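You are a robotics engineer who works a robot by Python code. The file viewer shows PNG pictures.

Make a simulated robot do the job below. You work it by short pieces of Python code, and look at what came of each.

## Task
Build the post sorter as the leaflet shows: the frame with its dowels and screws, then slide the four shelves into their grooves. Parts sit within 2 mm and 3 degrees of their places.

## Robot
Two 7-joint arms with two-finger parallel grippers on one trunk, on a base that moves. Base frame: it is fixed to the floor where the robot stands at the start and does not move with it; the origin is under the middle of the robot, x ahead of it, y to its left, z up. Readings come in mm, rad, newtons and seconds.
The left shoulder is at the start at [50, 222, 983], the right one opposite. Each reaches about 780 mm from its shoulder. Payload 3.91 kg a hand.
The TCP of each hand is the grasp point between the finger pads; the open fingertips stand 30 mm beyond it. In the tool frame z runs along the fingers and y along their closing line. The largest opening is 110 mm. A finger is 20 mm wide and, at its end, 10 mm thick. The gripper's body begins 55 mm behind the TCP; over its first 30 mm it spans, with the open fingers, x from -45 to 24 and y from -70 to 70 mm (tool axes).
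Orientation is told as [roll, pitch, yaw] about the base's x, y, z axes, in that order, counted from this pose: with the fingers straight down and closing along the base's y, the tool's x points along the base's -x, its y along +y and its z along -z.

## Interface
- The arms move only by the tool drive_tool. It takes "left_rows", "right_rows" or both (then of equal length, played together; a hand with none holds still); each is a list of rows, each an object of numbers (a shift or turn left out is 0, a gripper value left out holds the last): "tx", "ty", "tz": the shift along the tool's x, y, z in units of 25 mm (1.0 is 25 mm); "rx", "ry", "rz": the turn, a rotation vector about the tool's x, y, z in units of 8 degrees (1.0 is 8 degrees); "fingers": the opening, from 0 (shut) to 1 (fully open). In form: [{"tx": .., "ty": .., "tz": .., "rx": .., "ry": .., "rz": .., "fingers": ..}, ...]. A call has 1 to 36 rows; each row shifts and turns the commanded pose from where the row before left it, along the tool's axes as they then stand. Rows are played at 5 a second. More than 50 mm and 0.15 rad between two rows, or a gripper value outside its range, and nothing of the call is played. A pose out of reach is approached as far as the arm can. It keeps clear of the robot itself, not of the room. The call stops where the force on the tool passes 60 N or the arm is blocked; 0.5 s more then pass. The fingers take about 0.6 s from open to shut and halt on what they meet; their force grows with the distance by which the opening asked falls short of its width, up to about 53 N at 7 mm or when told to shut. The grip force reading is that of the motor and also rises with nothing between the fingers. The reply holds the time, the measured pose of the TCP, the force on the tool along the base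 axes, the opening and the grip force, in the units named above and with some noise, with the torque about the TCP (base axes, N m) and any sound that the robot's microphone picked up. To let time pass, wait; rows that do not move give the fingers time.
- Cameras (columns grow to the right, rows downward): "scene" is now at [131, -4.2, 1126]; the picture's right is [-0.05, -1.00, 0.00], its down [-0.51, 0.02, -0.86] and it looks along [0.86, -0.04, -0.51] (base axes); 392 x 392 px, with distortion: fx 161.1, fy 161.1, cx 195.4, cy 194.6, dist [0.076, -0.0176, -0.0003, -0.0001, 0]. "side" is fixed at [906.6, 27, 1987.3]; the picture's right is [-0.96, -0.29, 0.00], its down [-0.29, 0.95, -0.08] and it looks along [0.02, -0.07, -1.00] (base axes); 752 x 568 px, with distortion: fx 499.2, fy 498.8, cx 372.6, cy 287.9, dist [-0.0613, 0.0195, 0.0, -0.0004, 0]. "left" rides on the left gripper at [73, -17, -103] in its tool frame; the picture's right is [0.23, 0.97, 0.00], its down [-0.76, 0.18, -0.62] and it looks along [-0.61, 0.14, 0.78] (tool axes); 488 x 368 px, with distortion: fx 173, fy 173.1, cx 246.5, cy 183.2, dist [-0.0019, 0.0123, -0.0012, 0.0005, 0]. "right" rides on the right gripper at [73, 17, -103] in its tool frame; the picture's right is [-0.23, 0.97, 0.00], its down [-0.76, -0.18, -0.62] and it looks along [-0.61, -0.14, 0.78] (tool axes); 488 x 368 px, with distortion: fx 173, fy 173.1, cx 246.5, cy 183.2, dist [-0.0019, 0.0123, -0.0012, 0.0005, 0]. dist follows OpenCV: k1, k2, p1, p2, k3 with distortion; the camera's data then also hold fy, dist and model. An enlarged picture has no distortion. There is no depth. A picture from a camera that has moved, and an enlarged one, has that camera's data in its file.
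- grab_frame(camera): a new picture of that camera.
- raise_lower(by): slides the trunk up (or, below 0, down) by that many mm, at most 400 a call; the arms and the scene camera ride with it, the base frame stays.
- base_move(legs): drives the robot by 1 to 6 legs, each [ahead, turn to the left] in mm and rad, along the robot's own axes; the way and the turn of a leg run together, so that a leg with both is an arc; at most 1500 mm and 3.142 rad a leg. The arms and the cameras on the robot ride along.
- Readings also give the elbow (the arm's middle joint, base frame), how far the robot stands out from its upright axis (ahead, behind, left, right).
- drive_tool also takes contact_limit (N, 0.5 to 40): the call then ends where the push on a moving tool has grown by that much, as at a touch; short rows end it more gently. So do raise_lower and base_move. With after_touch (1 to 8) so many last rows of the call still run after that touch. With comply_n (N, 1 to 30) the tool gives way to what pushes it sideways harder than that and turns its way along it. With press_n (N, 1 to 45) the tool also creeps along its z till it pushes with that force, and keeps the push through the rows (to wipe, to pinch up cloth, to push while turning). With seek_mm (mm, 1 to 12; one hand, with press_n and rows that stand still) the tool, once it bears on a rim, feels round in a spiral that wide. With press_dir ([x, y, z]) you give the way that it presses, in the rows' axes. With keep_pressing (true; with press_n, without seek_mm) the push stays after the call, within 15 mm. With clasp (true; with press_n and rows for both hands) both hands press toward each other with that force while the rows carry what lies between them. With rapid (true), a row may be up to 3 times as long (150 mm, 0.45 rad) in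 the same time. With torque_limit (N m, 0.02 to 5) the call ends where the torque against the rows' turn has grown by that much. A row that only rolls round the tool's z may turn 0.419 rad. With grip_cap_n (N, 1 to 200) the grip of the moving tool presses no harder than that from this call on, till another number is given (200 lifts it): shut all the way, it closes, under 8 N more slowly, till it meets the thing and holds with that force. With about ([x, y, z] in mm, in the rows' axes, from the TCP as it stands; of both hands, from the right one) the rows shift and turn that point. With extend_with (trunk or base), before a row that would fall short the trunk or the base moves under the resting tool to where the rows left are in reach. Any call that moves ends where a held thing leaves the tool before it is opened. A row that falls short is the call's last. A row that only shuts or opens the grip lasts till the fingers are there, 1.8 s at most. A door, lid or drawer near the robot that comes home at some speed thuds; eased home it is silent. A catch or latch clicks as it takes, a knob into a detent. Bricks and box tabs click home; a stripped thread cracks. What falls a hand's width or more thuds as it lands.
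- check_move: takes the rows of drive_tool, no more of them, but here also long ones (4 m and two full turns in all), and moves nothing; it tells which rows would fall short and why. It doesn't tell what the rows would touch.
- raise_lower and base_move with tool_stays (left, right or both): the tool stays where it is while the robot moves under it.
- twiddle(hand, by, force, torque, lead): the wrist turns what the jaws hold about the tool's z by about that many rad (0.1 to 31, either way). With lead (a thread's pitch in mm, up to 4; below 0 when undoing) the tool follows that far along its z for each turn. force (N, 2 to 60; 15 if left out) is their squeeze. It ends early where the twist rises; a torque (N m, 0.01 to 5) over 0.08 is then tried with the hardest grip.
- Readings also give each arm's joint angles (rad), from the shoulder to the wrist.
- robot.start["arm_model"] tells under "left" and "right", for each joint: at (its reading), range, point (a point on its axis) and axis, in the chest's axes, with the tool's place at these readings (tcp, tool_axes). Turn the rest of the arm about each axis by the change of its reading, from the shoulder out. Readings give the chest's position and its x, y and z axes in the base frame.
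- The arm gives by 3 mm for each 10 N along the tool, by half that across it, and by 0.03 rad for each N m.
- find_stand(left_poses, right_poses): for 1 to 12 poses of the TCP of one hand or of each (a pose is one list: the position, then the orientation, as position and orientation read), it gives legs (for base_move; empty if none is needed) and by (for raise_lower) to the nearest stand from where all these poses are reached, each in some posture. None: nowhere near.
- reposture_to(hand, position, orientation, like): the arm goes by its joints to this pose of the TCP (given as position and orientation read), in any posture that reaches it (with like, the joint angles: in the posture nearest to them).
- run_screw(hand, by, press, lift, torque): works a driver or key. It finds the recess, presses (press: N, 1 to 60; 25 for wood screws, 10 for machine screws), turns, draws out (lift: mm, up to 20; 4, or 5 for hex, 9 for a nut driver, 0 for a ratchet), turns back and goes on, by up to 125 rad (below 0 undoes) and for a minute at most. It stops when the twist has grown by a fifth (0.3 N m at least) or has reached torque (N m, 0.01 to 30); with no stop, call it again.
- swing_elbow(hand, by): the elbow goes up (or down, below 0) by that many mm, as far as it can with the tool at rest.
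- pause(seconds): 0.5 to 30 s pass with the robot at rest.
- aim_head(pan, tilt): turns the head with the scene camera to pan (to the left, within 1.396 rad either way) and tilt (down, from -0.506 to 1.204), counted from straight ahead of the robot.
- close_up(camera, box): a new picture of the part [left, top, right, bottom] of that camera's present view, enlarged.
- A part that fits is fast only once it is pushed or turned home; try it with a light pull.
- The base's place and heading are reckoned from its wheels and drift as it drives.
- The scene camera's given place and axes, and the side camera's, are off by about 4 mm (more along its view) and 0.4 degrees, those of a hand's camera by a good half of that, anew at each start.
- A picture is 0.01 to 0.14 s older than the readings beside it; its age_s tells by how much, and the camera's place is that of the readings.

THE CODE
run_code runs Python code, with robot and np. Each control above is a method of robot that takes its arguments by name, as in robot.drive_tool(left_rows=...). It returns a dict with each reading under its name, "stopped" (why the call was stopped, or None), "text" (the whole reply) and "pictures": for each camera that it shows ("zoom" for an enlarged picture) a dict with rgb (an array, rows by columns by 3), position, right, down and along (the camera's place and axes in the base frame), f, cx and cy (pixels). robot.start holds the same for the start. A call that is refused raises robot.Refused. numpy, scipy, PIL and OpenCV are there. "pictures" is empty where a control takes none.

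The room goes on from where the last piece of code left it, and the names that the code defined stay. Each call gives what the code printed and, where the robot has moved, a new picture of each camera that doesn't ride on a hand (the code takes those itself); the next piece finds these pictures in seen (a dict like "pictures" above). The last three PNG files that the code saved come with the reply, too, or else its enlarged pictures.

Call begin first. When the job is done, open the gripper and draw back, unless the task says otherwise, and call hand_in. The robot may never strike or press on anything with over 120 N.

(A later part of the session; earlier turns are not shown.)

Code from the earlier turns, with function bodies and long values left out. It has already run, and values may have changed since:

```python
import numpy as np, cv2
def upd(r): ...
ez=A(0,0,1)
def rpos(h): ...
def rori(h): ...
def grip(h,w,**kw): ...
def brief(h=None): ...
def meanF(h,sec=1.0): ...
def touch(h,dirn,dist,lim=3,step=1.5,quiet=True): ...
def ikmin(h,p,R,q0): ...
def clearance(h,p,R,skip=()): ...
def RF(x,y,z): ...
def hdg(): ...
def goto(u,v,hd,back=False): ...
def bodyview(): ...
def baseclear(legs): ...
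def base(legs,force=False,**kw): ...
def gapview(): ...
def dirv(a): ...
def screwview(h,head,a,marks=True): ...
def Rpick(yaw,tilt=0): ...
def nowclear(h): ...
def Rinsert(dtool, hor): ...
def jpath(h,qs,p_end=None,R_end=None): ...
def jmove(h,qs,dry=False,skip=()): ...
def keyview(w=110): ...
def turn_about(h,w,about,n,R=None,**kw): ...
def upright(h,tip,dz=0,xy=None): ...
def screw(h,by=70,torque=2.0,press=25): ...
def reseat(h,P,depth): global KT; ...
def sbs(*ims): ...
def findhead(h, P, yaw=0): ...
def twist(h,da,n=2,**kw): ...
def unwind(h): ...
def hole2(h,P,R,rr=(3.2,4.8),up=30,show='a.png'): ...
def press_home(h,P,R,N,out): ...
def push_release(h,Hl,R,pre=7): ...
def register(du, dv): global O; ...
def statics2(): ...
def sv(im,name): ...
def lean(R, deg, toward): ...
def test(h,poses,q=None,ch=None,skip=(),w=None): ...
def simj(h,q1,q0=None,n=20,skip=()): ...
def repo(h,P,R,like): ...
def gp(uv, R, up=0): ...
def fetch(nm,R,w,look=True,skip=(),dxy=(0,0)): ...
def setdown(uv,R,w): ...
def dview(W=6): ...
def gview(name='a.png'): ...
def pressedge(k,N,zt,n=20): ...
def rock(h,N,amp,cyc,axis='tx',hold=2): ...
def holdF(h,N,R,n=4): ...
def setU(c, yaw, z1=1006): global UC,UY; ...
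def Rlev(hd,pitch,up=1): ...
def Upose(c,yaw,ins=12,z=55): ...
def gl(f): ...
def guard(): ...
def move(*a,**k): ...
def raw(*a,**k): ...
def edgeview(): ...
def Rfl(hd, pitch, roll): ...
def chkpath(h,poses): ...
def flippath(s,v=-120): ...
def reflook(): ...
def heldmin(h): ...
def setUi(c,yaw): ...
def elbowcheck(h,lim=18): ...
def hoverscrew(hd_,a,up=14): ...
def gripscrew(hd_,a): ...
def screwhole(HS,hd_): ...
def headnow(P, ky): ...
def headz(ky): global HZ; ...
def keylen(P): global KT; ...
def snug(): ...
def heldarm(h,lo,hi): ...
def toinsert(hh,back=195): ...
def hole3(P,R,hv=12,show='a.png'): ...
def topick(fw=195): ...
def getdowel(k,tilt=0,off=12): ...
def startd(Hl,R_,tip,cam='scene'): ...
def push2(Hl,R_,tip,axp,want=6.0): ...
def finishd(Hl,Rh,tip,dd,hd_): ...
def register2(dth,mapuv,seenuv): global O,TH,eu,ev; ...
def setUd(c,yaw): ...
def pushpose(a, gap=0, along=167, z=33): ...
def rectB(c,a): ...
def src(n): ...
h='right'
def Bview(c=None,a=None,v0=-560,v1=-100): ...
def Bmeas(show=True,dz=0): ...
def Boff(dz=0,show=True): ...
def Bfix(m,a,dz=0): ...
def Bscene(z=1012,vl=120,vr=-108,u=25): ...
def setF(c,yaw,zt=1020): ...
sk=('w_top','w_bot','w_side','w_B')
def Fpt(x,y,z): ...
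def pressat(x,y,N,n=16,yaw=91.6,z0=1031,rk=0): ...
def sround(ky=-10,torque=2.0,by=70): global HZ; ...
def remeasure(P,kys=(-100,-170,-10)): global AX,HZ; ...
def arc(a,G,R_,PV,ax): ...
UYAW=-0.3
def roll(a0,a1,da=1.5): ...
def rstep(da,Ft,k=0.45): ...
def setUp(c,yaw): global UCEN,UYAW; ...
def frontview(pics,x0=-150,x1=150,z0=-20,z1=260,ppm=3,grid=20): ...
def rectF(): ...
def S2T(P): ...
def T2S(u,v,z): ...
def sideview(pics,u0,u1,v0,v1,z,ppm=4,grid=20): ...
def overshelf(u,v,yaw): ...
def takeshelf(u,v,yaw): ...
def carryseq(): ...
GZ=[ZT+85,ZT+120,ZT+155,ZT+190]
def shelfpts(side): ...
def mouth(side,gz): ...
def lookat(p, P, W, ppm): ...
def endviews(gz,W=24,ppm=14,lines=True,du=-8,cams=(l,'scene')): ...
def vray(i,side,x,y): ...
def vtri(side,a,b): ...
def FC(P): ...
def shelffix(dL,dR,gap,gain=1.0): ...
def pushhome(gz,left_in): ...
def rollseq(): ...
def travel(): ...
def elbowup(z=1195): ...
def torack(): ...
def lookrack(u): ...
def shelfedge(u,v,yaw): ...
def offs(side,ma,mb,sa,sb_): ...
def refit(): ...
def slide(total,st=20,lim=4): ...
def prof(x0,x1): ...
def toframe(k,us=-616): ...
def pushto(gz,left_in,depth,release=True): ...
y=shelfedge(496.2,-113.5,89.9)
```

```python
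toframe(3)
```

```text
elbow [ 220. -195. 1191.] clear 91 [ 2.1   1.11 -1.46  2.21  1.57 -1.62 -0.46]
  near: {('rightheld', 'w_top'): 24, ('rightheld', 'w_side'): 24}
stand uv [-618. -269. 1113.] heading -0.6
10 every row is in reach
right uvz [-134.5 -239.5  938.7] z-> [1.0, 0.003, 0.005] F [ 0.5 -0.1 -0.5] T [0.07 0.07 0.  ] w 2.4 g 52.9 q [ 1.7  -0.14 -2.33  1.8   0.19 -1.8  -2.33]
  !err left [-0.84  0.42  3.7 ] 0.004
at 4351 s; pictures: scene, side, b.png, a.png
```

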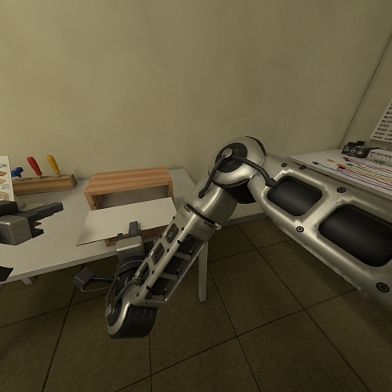

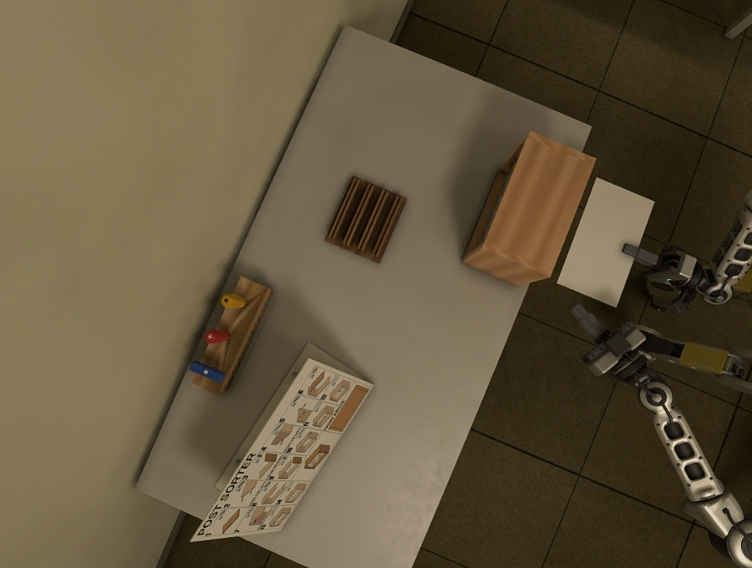

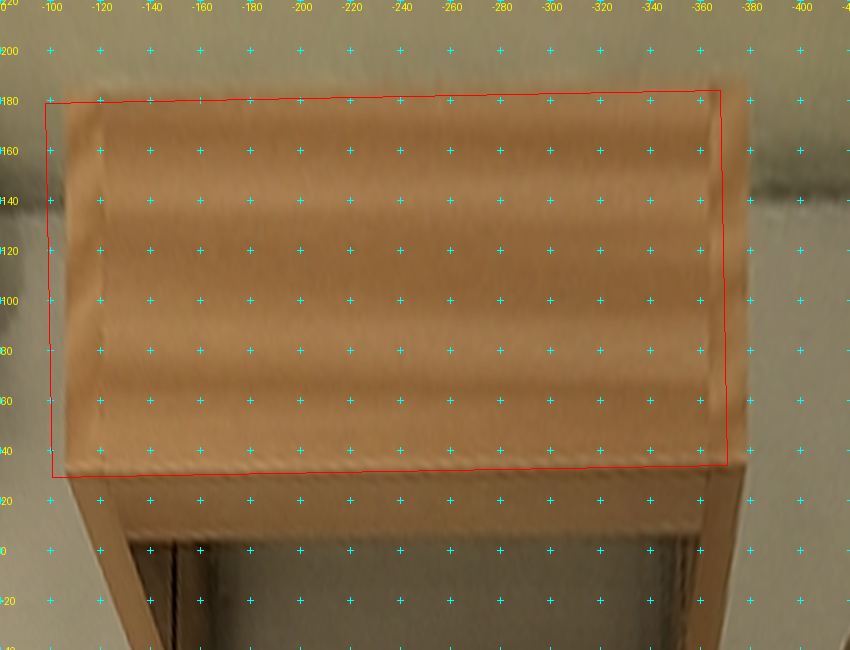

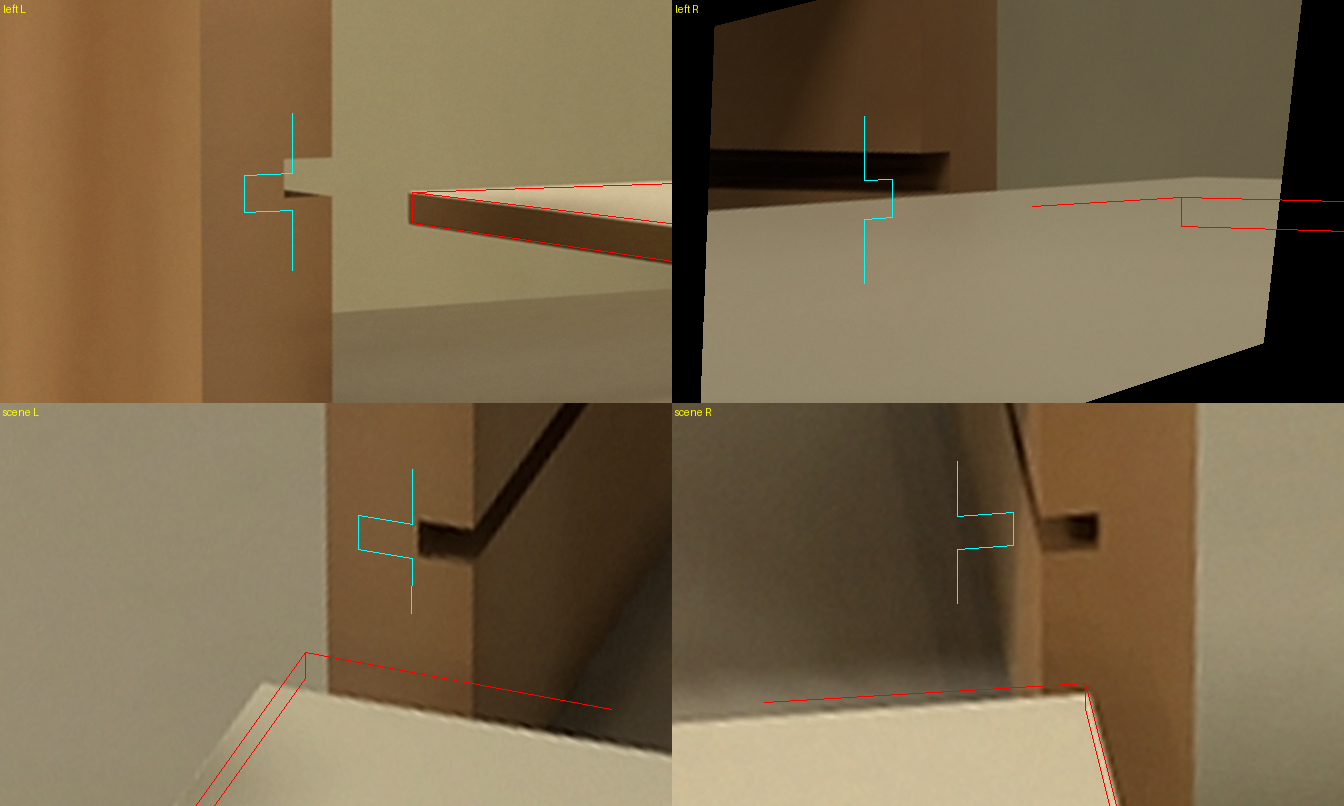

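```python
dL=offs(1,(284,159),(419,520),(409,193),(262,682)); dR=offs(-1,(949,152),(1098,513),(1197,177),(1092,691))
refit()
```

```text
side 1 mouth [  1.2 120.3 942.8] 1.5 shelf [-30.5 125.1 941.3] 1.4 -> shelf is off by [-31.75   5.25  -0.88]
side -1 mouth [  -2.3 -132.9  943.9] 1.7 shelf [ -31.5 -127.9  942. ] 1.6 -> shelf is off by [-29.24   4.42  -1.3 ]
frame [ 105.9 -241.9] 0.26
at 4351 s; pictures: none, as the robot has not moved
```

```python
shelffix(dL,dR,4); endviews(GZ[3],W=14,ppm=24,du=-2,lines=False)
```

```text
yaw 0.58 roll 0.10
right uvz [-107.7 -242.9  941.5] z-> [1.0, -0.005, 0.004] F [ 0.4  0.3 -0.9] T [-0.01  0.03 -0.04] w 2.4 g 52.8 q [ 1.74 -0.12 -2.32  1.75  0.19 -1.72 -2.35]
at 4354 s; pictures: scene, side, a.png
```

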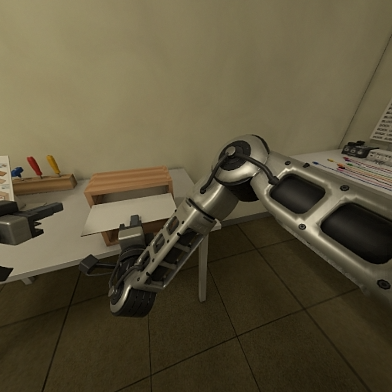

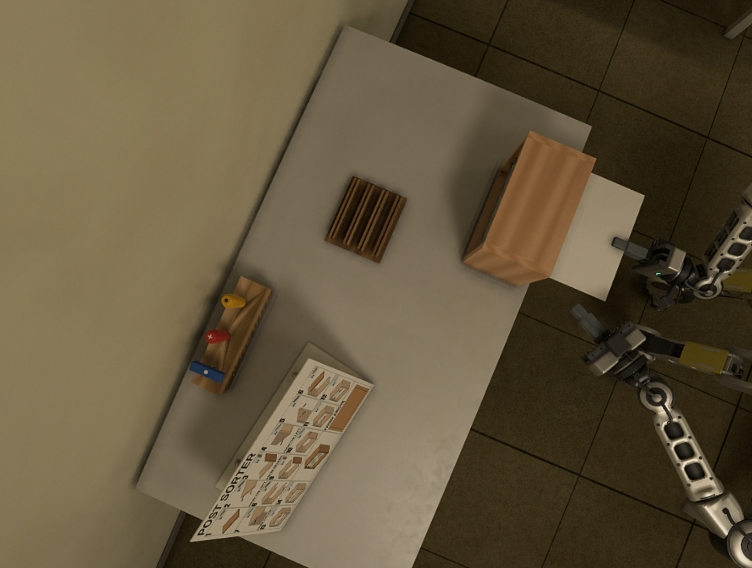

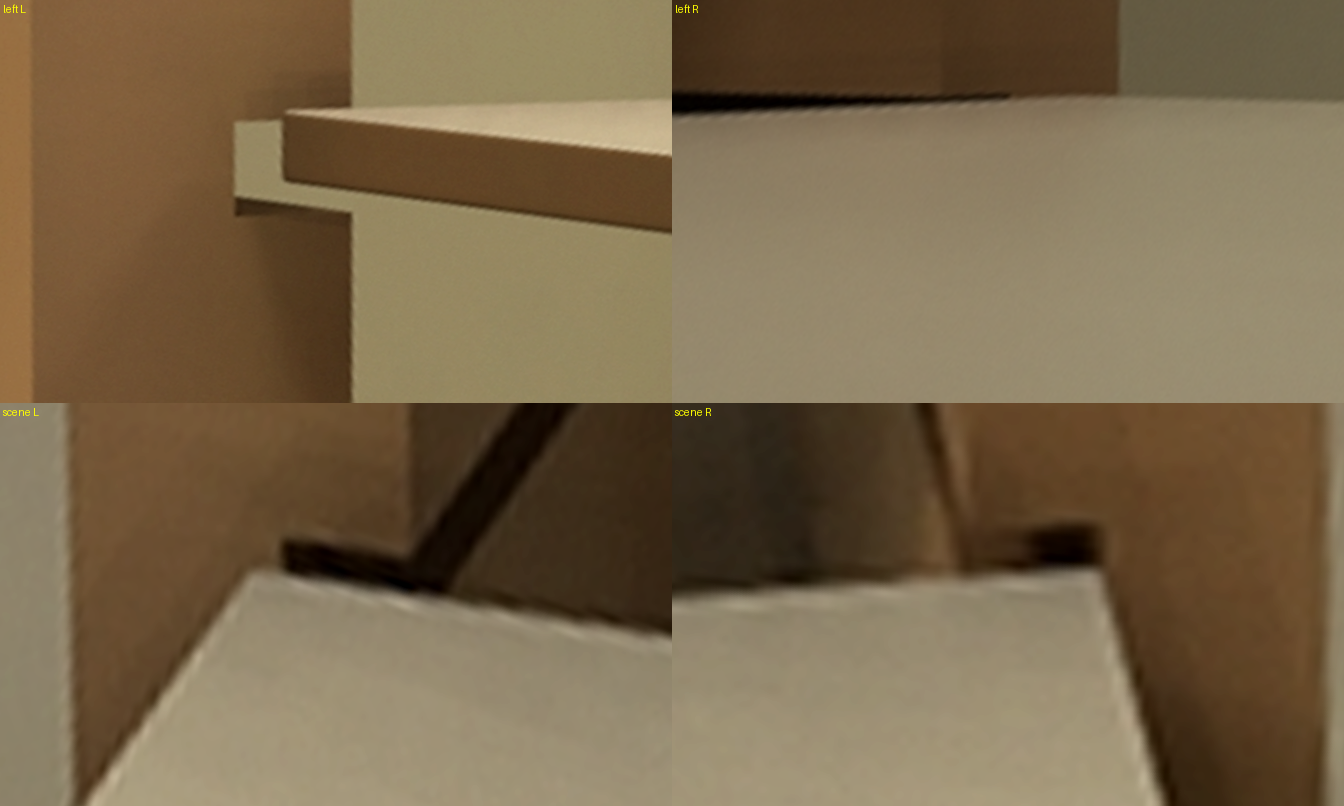

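```python
dL=offs(1,(234,122),(281,539),(283,111),(251,570)); dR=offs(-1,(1009,95),(1101,523),(1085,95),(1100,568))
```

```text
side 1 mouth [ -0.1 126.8 942.8] 1.8 shelf [ -4.1 126.7 943.5] 1.7 -> shelf is off by [-4.08  0.38  1.23]
side -1 mouth [  -0.  -126.6  943.8] 1.7 shelf [  -4.  -126.1  943.9] 1.6 -> shelf is off by [-3.95  0.06  0.66]
at 4354 s; pictures: none, as the robot has not moved
```

```python
shelffix(dL,dR,1.2); endviews(GZ[3],W=14,ppm=24,du=-2,lines=False)
```

```text
yaw 0.03 roll 0.13
right uvz [-106.1 -242.5  940.3] z-> [1.0, -0.005, 0.004] F [-0.1 -0.1 -1.5] T [0.01 0.01 0.  ] w 2.4 g 53.0 q [ 1.73 -0.12 -2.32  1.74  0.19 -1.71 -2.35]
at 4355 s; pictures: scene, side, a.png
```

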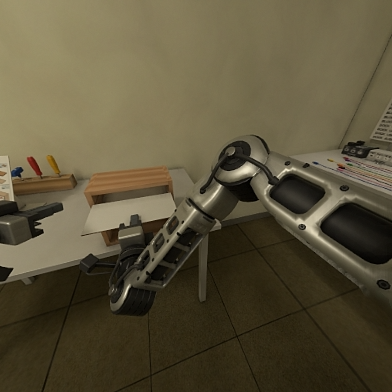

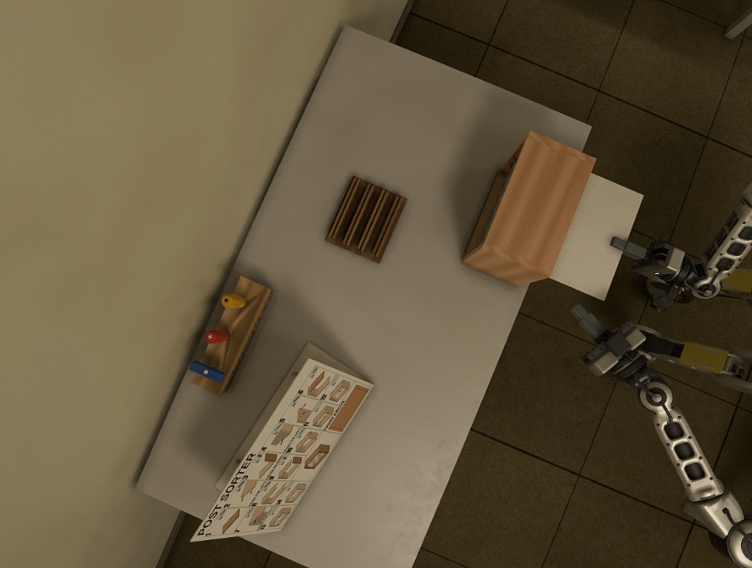

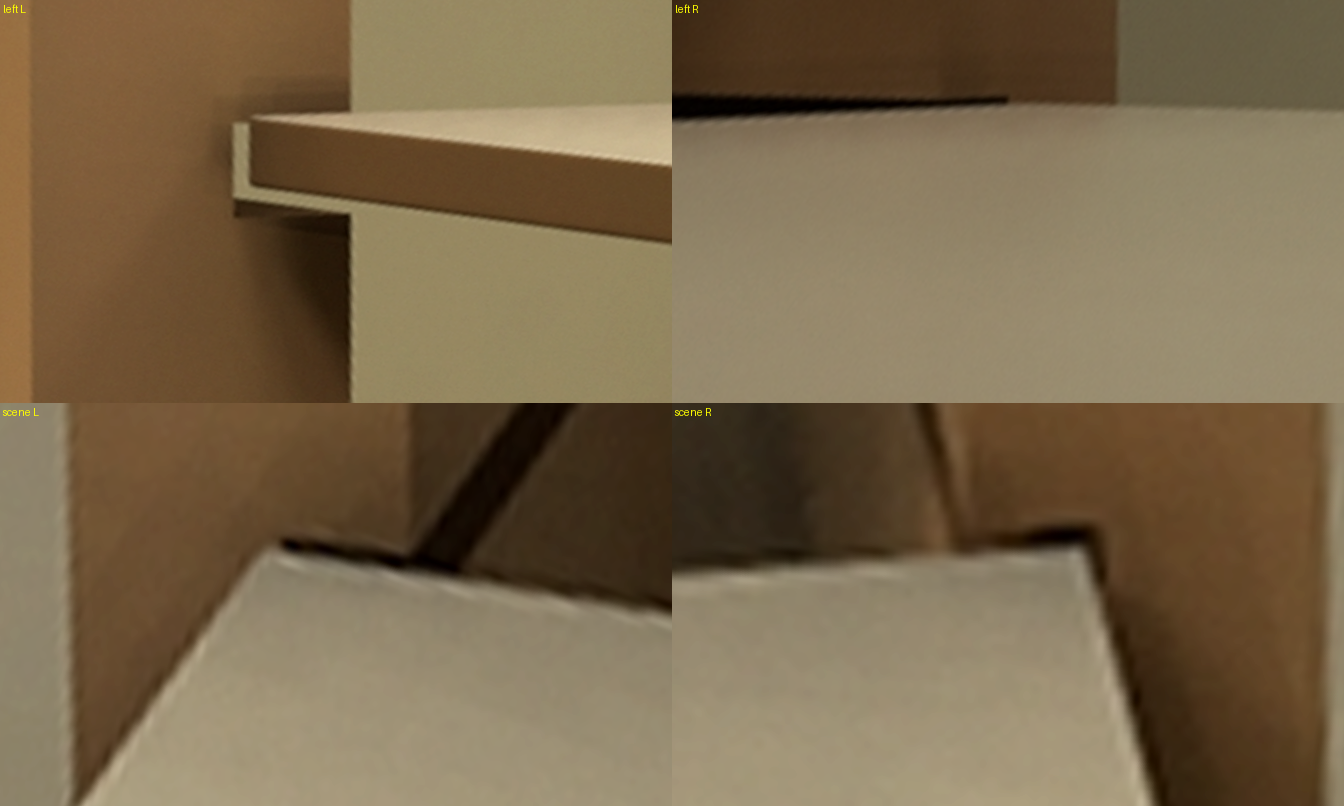

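```python
dL=offs(1,(233,123),(281,539),(250,117),(269,548)); dR=offs(-1,(1007,97),(1100,526),(1020,104),(1087,545))
shelffix(dL,dR,1.2); endviews(GZ[3],W=14,ppm=24,du=-2,lines=False)
```

```text
side 1 mouth [ -0.  126.8 942.8] 1.8 shelf [ -1.5 126.8 943.1] 1.7 -> shelf is off by [-1.5   0.49  0.92]
side -1 mouth [   0.  -126.6  943.8] 1.8 shelf [  -1.  -125.9  943.5] 1.8 -> shelf is off by [-1.01  0.19  0.33]
yaw 0.11 roll 0.13
right uvz [-106.4 -243.2  938.6] z-> [1.0, -0.005, 0.004] F [-0.   0.6 -0.6] T [ 0.    0.03 -0.01] w 2.4 g 52.8 q [ 1.73 -0.12 -2.32  1.74  0.19 -1.71 -2.35]
at 4356 s; pictures: scene, side, a.png
```

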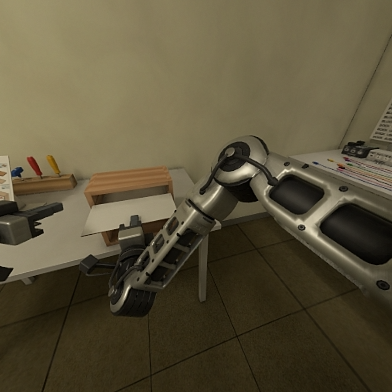

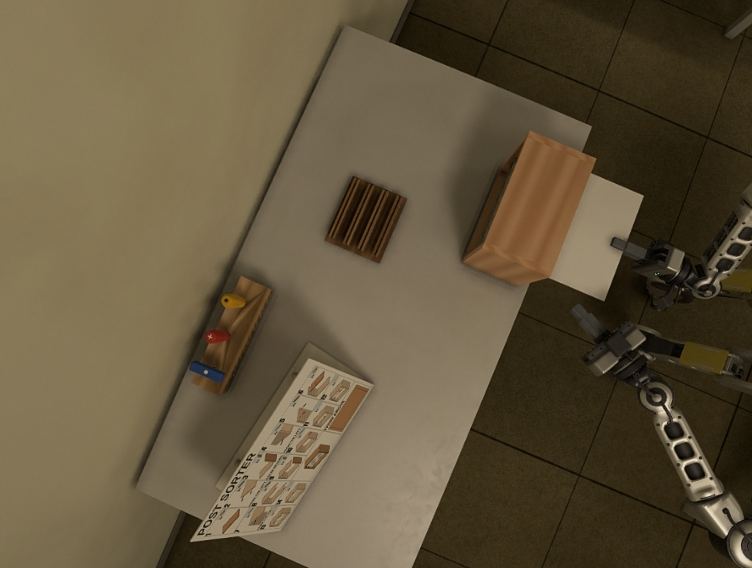

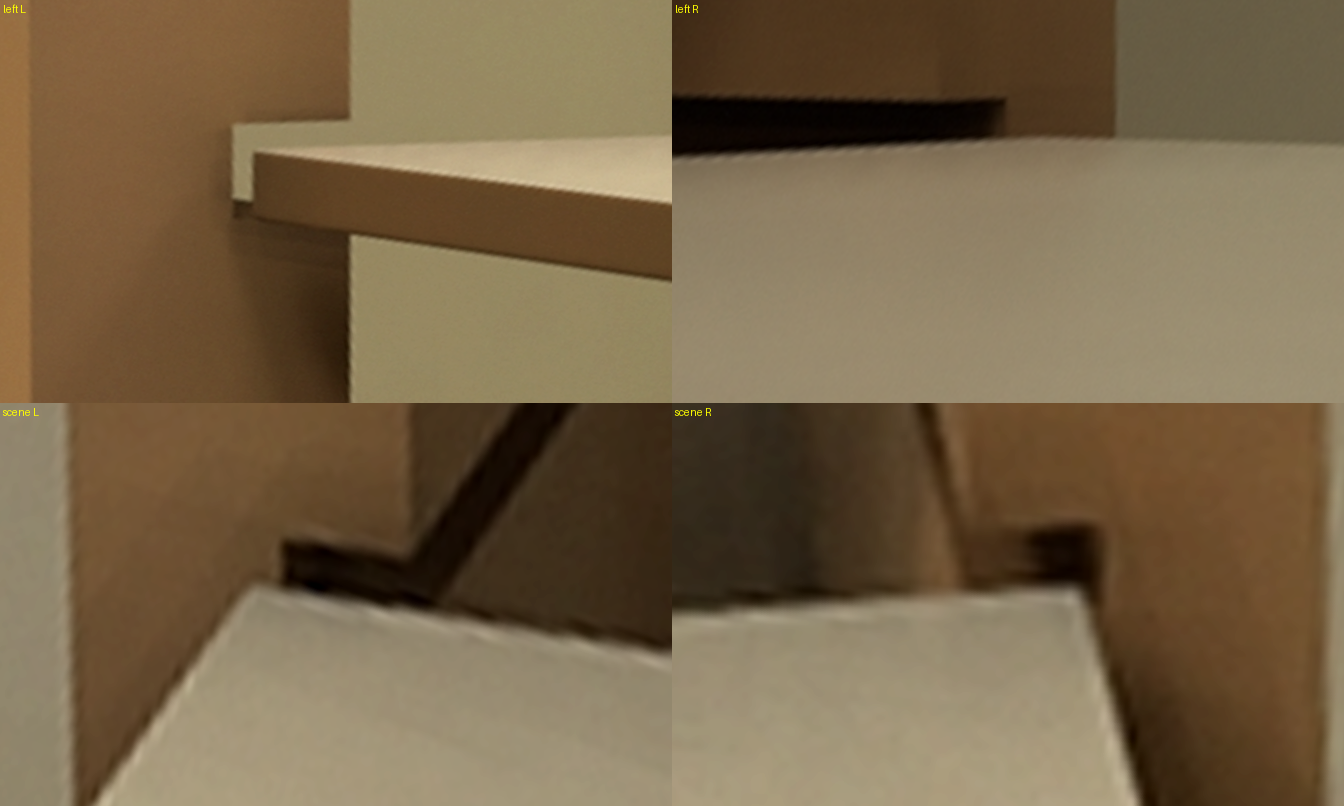

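```python
dL=offs(1,(232,124),(282,539),(253,153),(252,584)); dR=offs(-1,(1006,99),(1101,523),(1030,136),(1083,587))
raw(h,ez*0.6-dirv(UYAW+90)*0.3,2); upd(robot.pause(seconds=0.5)); brief(h); endviews(GZ[3],W=14,ppm=24,du=-2,lines=False)
```

```text
side 1 mouth [  0.1 126.8 942.7] 1.8 shelf [ -2.4 127.2 941.7] 1.6 -> shelf is off by [-2.54  0.86 -0.47]
side -1 mouth [   0.1 -126.7  943.7] 1.6 shelf [  -1.6 -125.5  942.2] 2.0 -> shelf is off by [-1.79  0.64 -0.9 ]
right uvz [-107.1 -243.2  940.9] z-> [1.0, -0.005, 0.004] F [ 1.   0.1 -0.8] T [-0.02  0.02  0.01] w 2.4 g 53.0 q [ 1.73 -0.11 -2.32  1.75  0.19 -1.71 -2.35]
at 4357 s; pictures: scene, side, a.png
```

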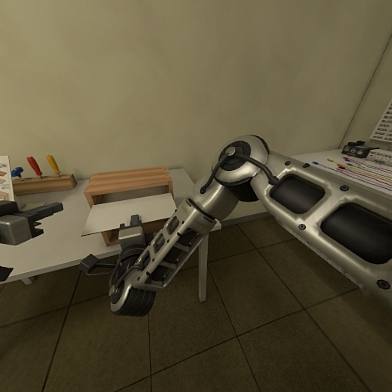

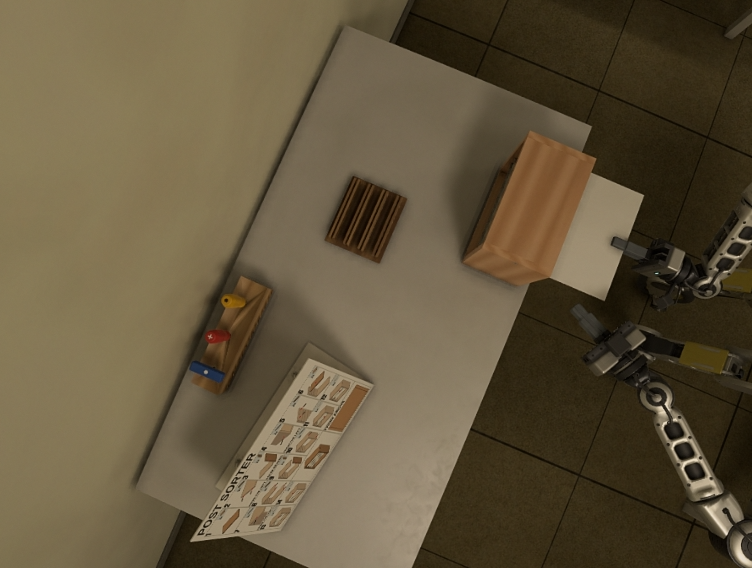

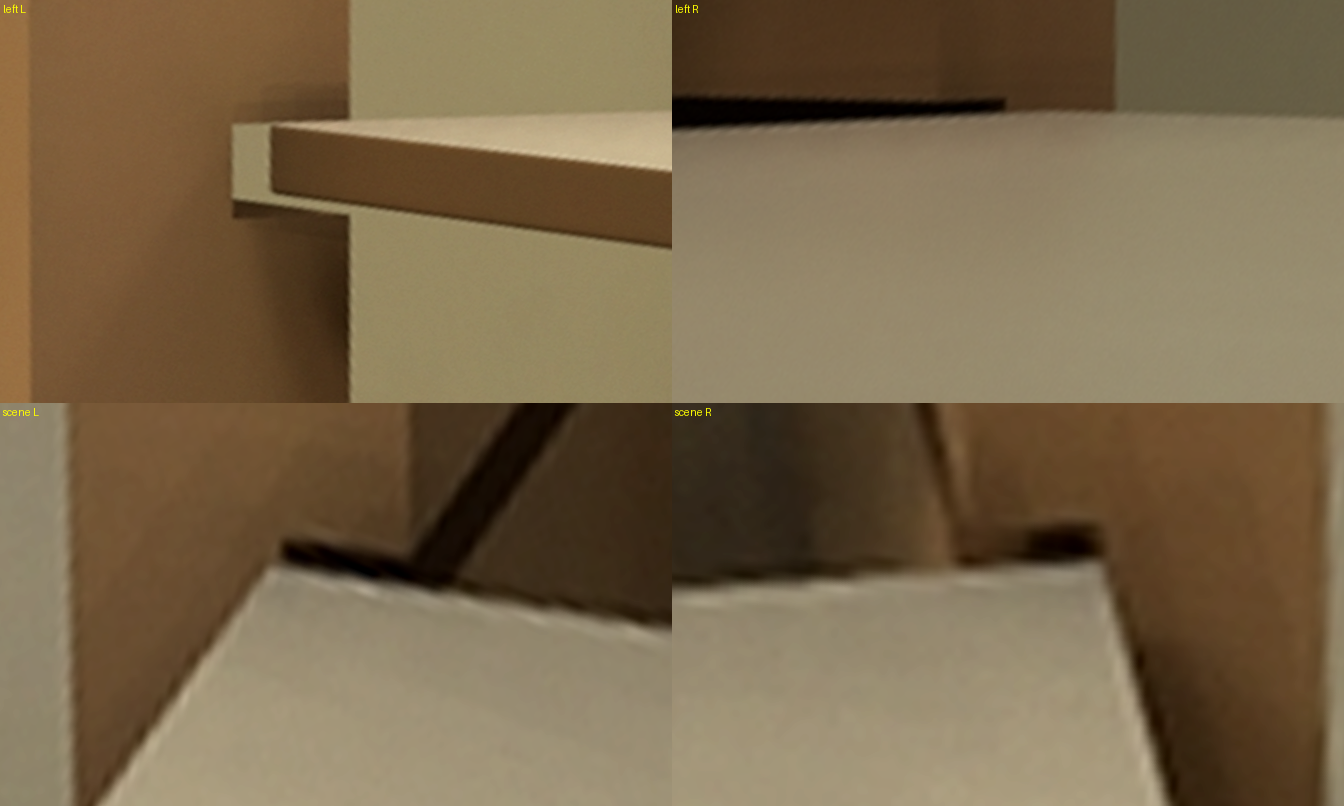

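```python
dL=offs(1,(232,124),(281,539),(271,127),(271,562)); dR=offs(-1,(1006,99),(1101,523),(1045,110),(1100,558))
r=touch(h,dirv(UYAW),9,lim=2.5,step=1.0); print(meanF(h,0.5).round(1)); brief(h); endviews(GZ[3],W=14,ppm=24,du=-2,lines=False)
```

```text
side 1 mouth [  0.1 126.8 942.7] 1.8 shelf [ -2.4 126.3 942.7] 1.5 -> shelf is off by [-2.45 -0.03  0.57]
side -1 mouth [   0.1 -126.7  943.7] 1.6 shelf [  -1.9 -126.3  943.2] 1.6 -> shelf is off by [-2.06 -0.16  0.17]
[-0.1 -0.  -1.1]
right uvz [ -97.3 -243.3  940.2] z-> [1.0, -0.006, 0.001] F [ 0.1 -0.3  0.1] T [-0.05  0.12 -0.06] w 2.4 g 53.0 q [ 1.74 -0.11 -2.32  1.72  0.19 -1.68 -2.35]
at 4359 s; pictures: scene, side, a.png
```

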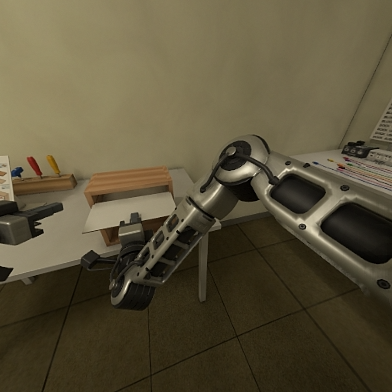

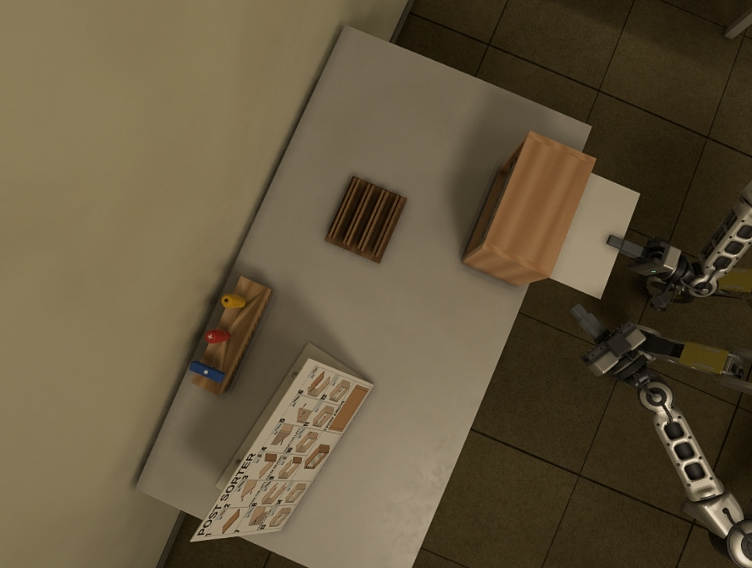

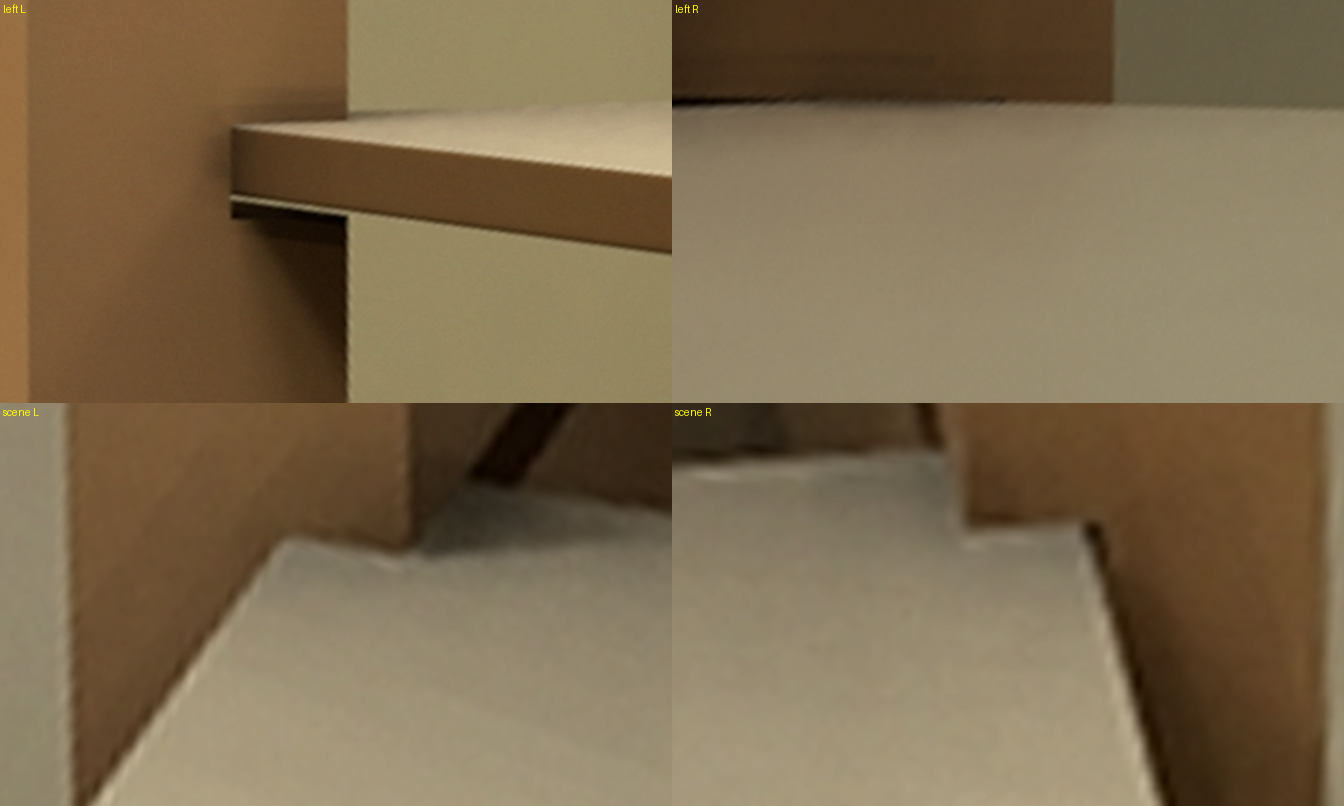

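```python
grip(h,0,grip_cap_n=12); d=slide(80); print(d)
```

```text
in 10.9 side 0.5 z 939.5 F [-0.  -0.6 -0.5] T [ 0.02  0.05 -0.06] False []
in 29.9 side 0.2 z 939.0 F [ 0.1 -0.1 -0.6] T [0.   0.03 0.01] False []
in 48.4 side -0.8 z 940.7 F [-0.1  0.4 -0.9] T [0.01 0.11 0.01] False []
in 70.0 side -0.8 z 940.6 F [ 0.2 -0.6 -1.5] T [-0.05  0.09  0.  ] False []
in 79.9 side 0.1 z 939.6 F [-0.3 -1.2 -0.7] T [-0.01  0.11  0.  ] False []
79.87228360112627
at 4373 s; pictures: scene, side
```

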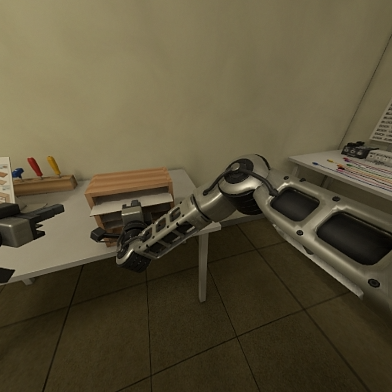

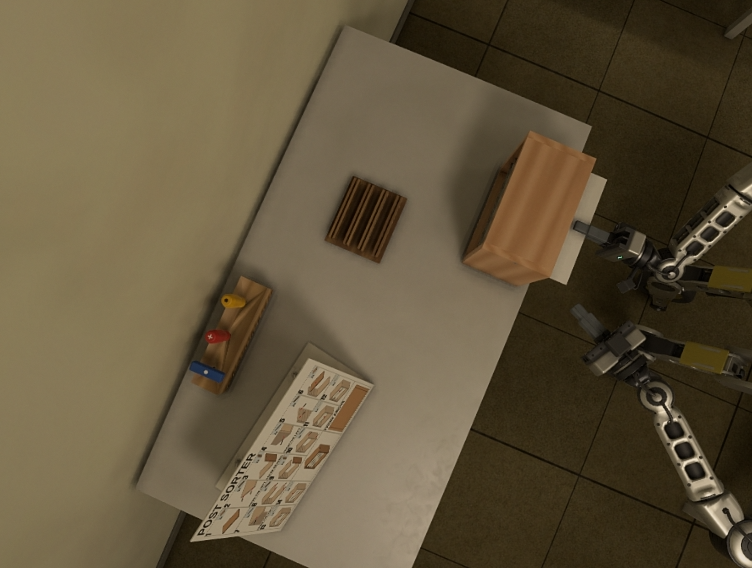

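```python
pushto(GZ[3],140-7-d,0.0)
move(h,rpos(h)-dirv(UYAW)*110,rori(h),skip=sk,step=10); upd(robot.pause(seconds=0.5)); endviews(GZ[3],W=14,ppm=24,du=-2,lines=False)
```

```text
tips past the face by -1.04 [-0.   0.4 -0.2] -1.02
at 4388 s; pictures: scene, side, a.png
```

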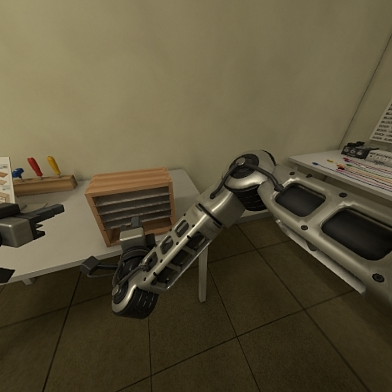

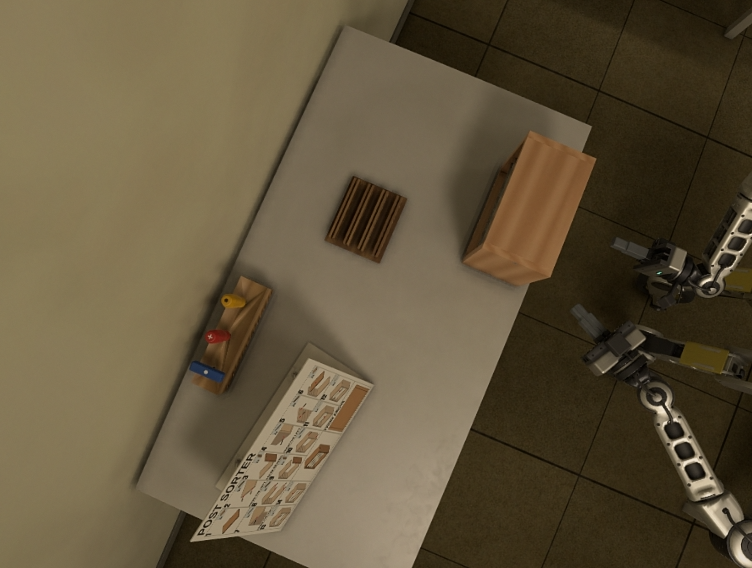

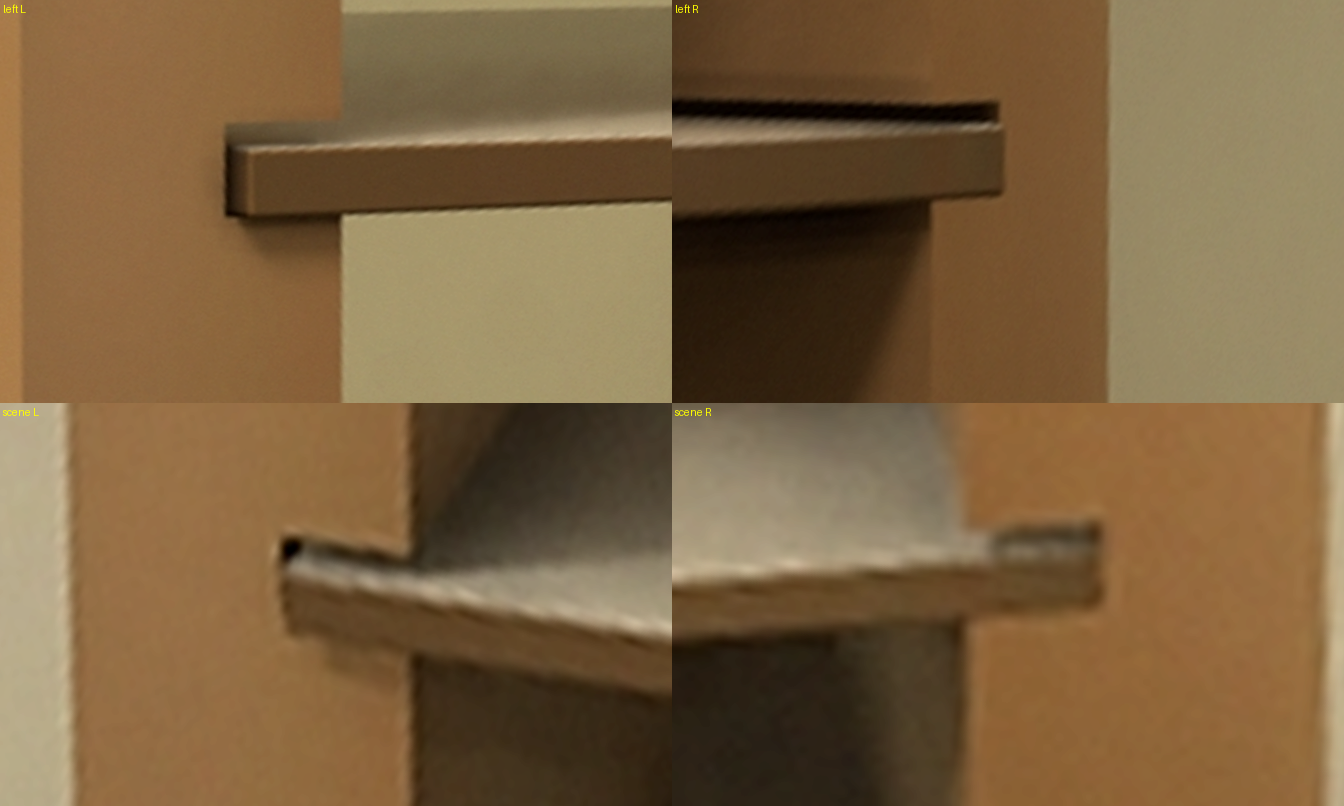

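```python
def mpos(n=3):
    ps=[]
    for i in range(n):
        upd(robot.pause(seconds=0.5)); ps.append(rpos(h))
    return np.mean(ps,0)
def nudge(gz,target,y=0):
    ax=dirv(UYAW); R_=Rfl(UYAW,0,-90); P=Fpt(-75-30,y,gz+2.5)
    move(h,P-ax*12,R_,skip=sk,step=5); r=move(h,P+ax*(target-3.5),R_,skip=sk,step=1.5,contact_limit=3)
    log=[]
    for i in range(25):
        c=(mpos(2)-P)@ax; log.append(round(c,2))
        if c>target-0.25: break
        r=raw(h,ax*min(0.8,max(0.25,(target-c)*0.4)),2,contact_limit=3)
        if r['stopped']: print('stopped',r['stopped']); break
    print(log, meanF(h,0.5).round(1))
def backoff(d=110):
    move(h,rpos(h)-dirv(UYAW)*8,rori(h),skip=sk,step=4); move(h,rpos(h)-dirv(UYAW)*(d-8),rori(h),skip=sk,step=10); upd(robot.pause(seconds=0.5))
nudge(GZ[3],0.4); backoff(); endviews(GZ[3],W=14,ppm=24,du=-2,lines=False)
```

```text
[np.float64(-3.17), np.float64(-3.17), np.float64(-2.38), np.float64(-1.83), np.float64(0.38)] [-0.   0.1 -0.2]
at 4406 s; pictures: scene, side, a.png
```

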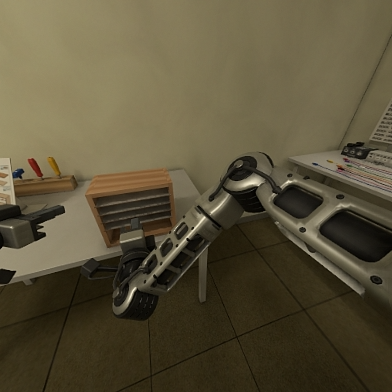

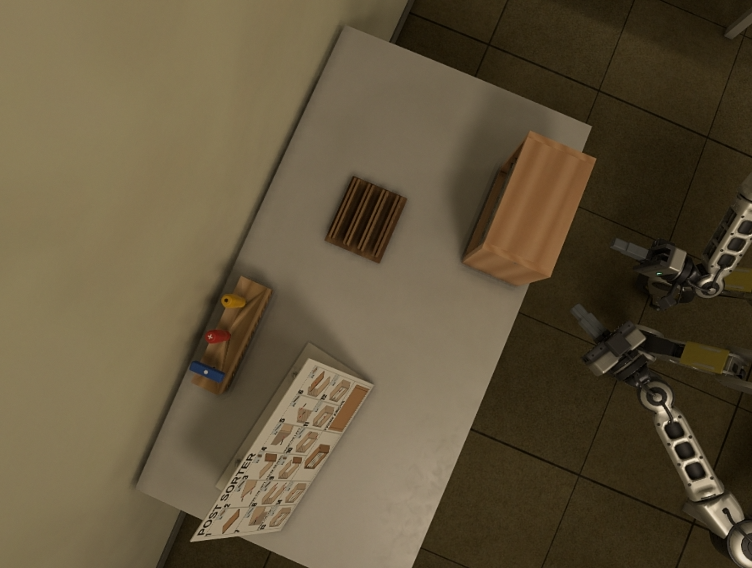

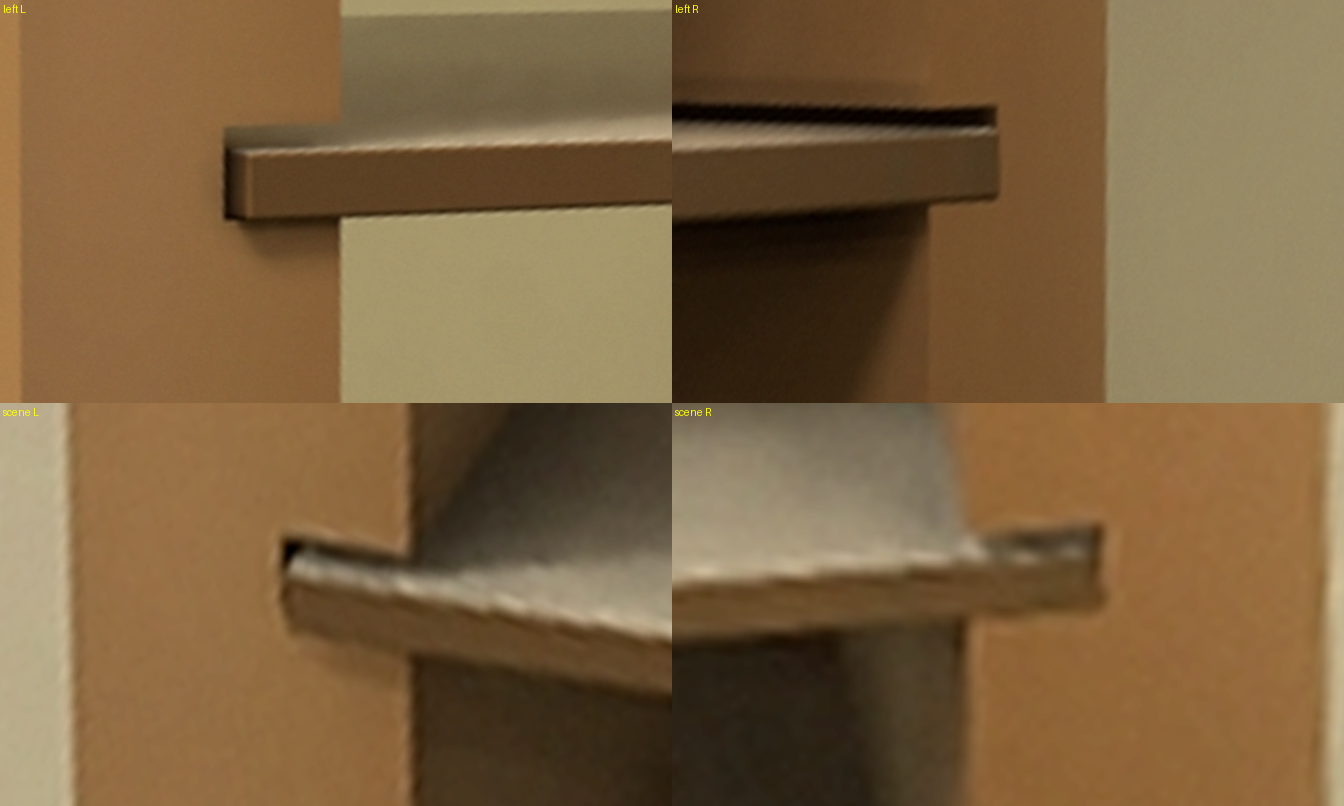

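```python
def nudge(gz,target,y=0,st=0.3,back=3.0):
    ax=dirv(UYAW); R_=Rfl(UYAW,0,-90); P=Fpt(-75-30,y,gz+2.5)
    move(h,P-ax*12,R_,skip=sk,step=5); r=move(h,P+ax*(target-back),R_,skip=sk,step=1.5,contact_limit=3)
    log=[]
    for i in range(25):
        c=(mpos(1)-P)@ax; log.append(round(float(c),2))
        if c>target-0.3: break
        r=raw(h,ax*st,2,contact_limit=3)
        if r['stopped']: print('stopped',r['stopped']); break
    print(log, meanF(h,0.5).round(1))
nudge(GZ[3],1.5); backoff(); endviews(GZ[3],W=14,ppm=24,du=-2,lines=False)
```

```text
[-4.0, -3.88, -1.94, -0.64, -0.64, -0.64, -0.64, -0.64, -0.64, 0.1, 0.1, 1.35] [-0.   0.   0.1]
at 4429 s; pictures: scene, side, a.png
```

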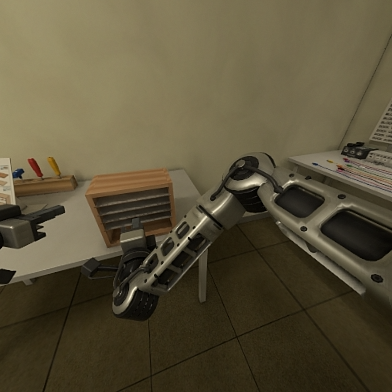

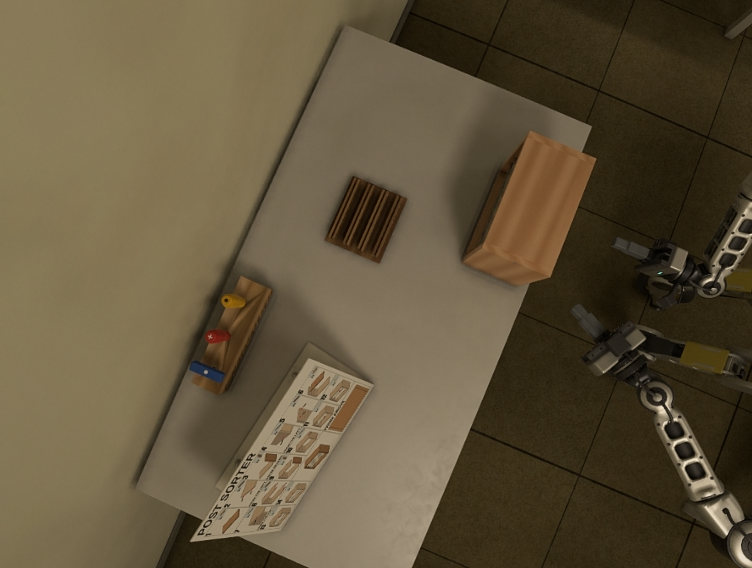

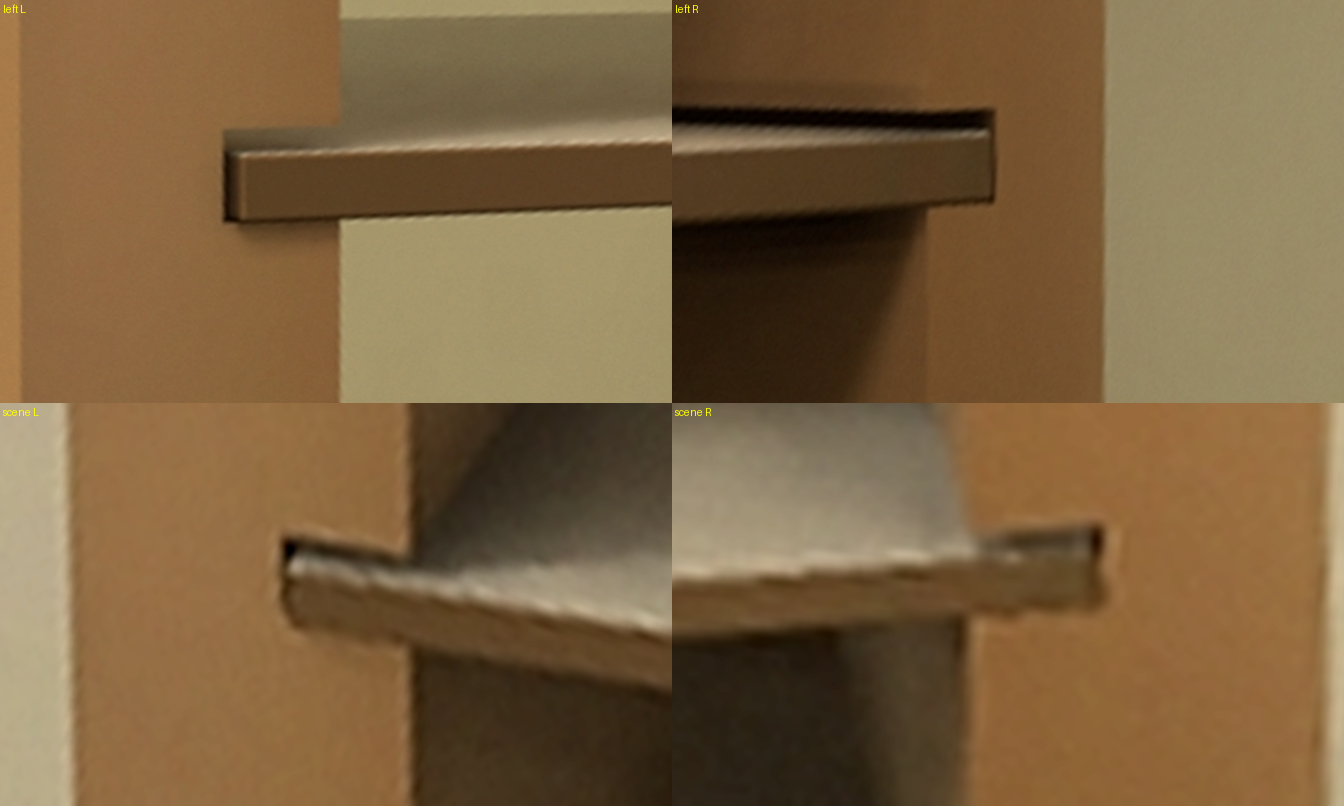

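```python
nudge(GZ[3],2.6,y=4); backoff(); endviews(GZ[3],W=14,ppm=24,du=-2,lines=False)
```

```text
[-0.41, -0.41, -0.43, 0.84, 0.47, 0.47, 0.14, 0.16, 1.06, 0.95, 0.99, 0.99, 0.99, 1.88, 1.9, 3.49] [-0. -0.  0.]
at 4458 s; pictures: scene, side, a.png
```

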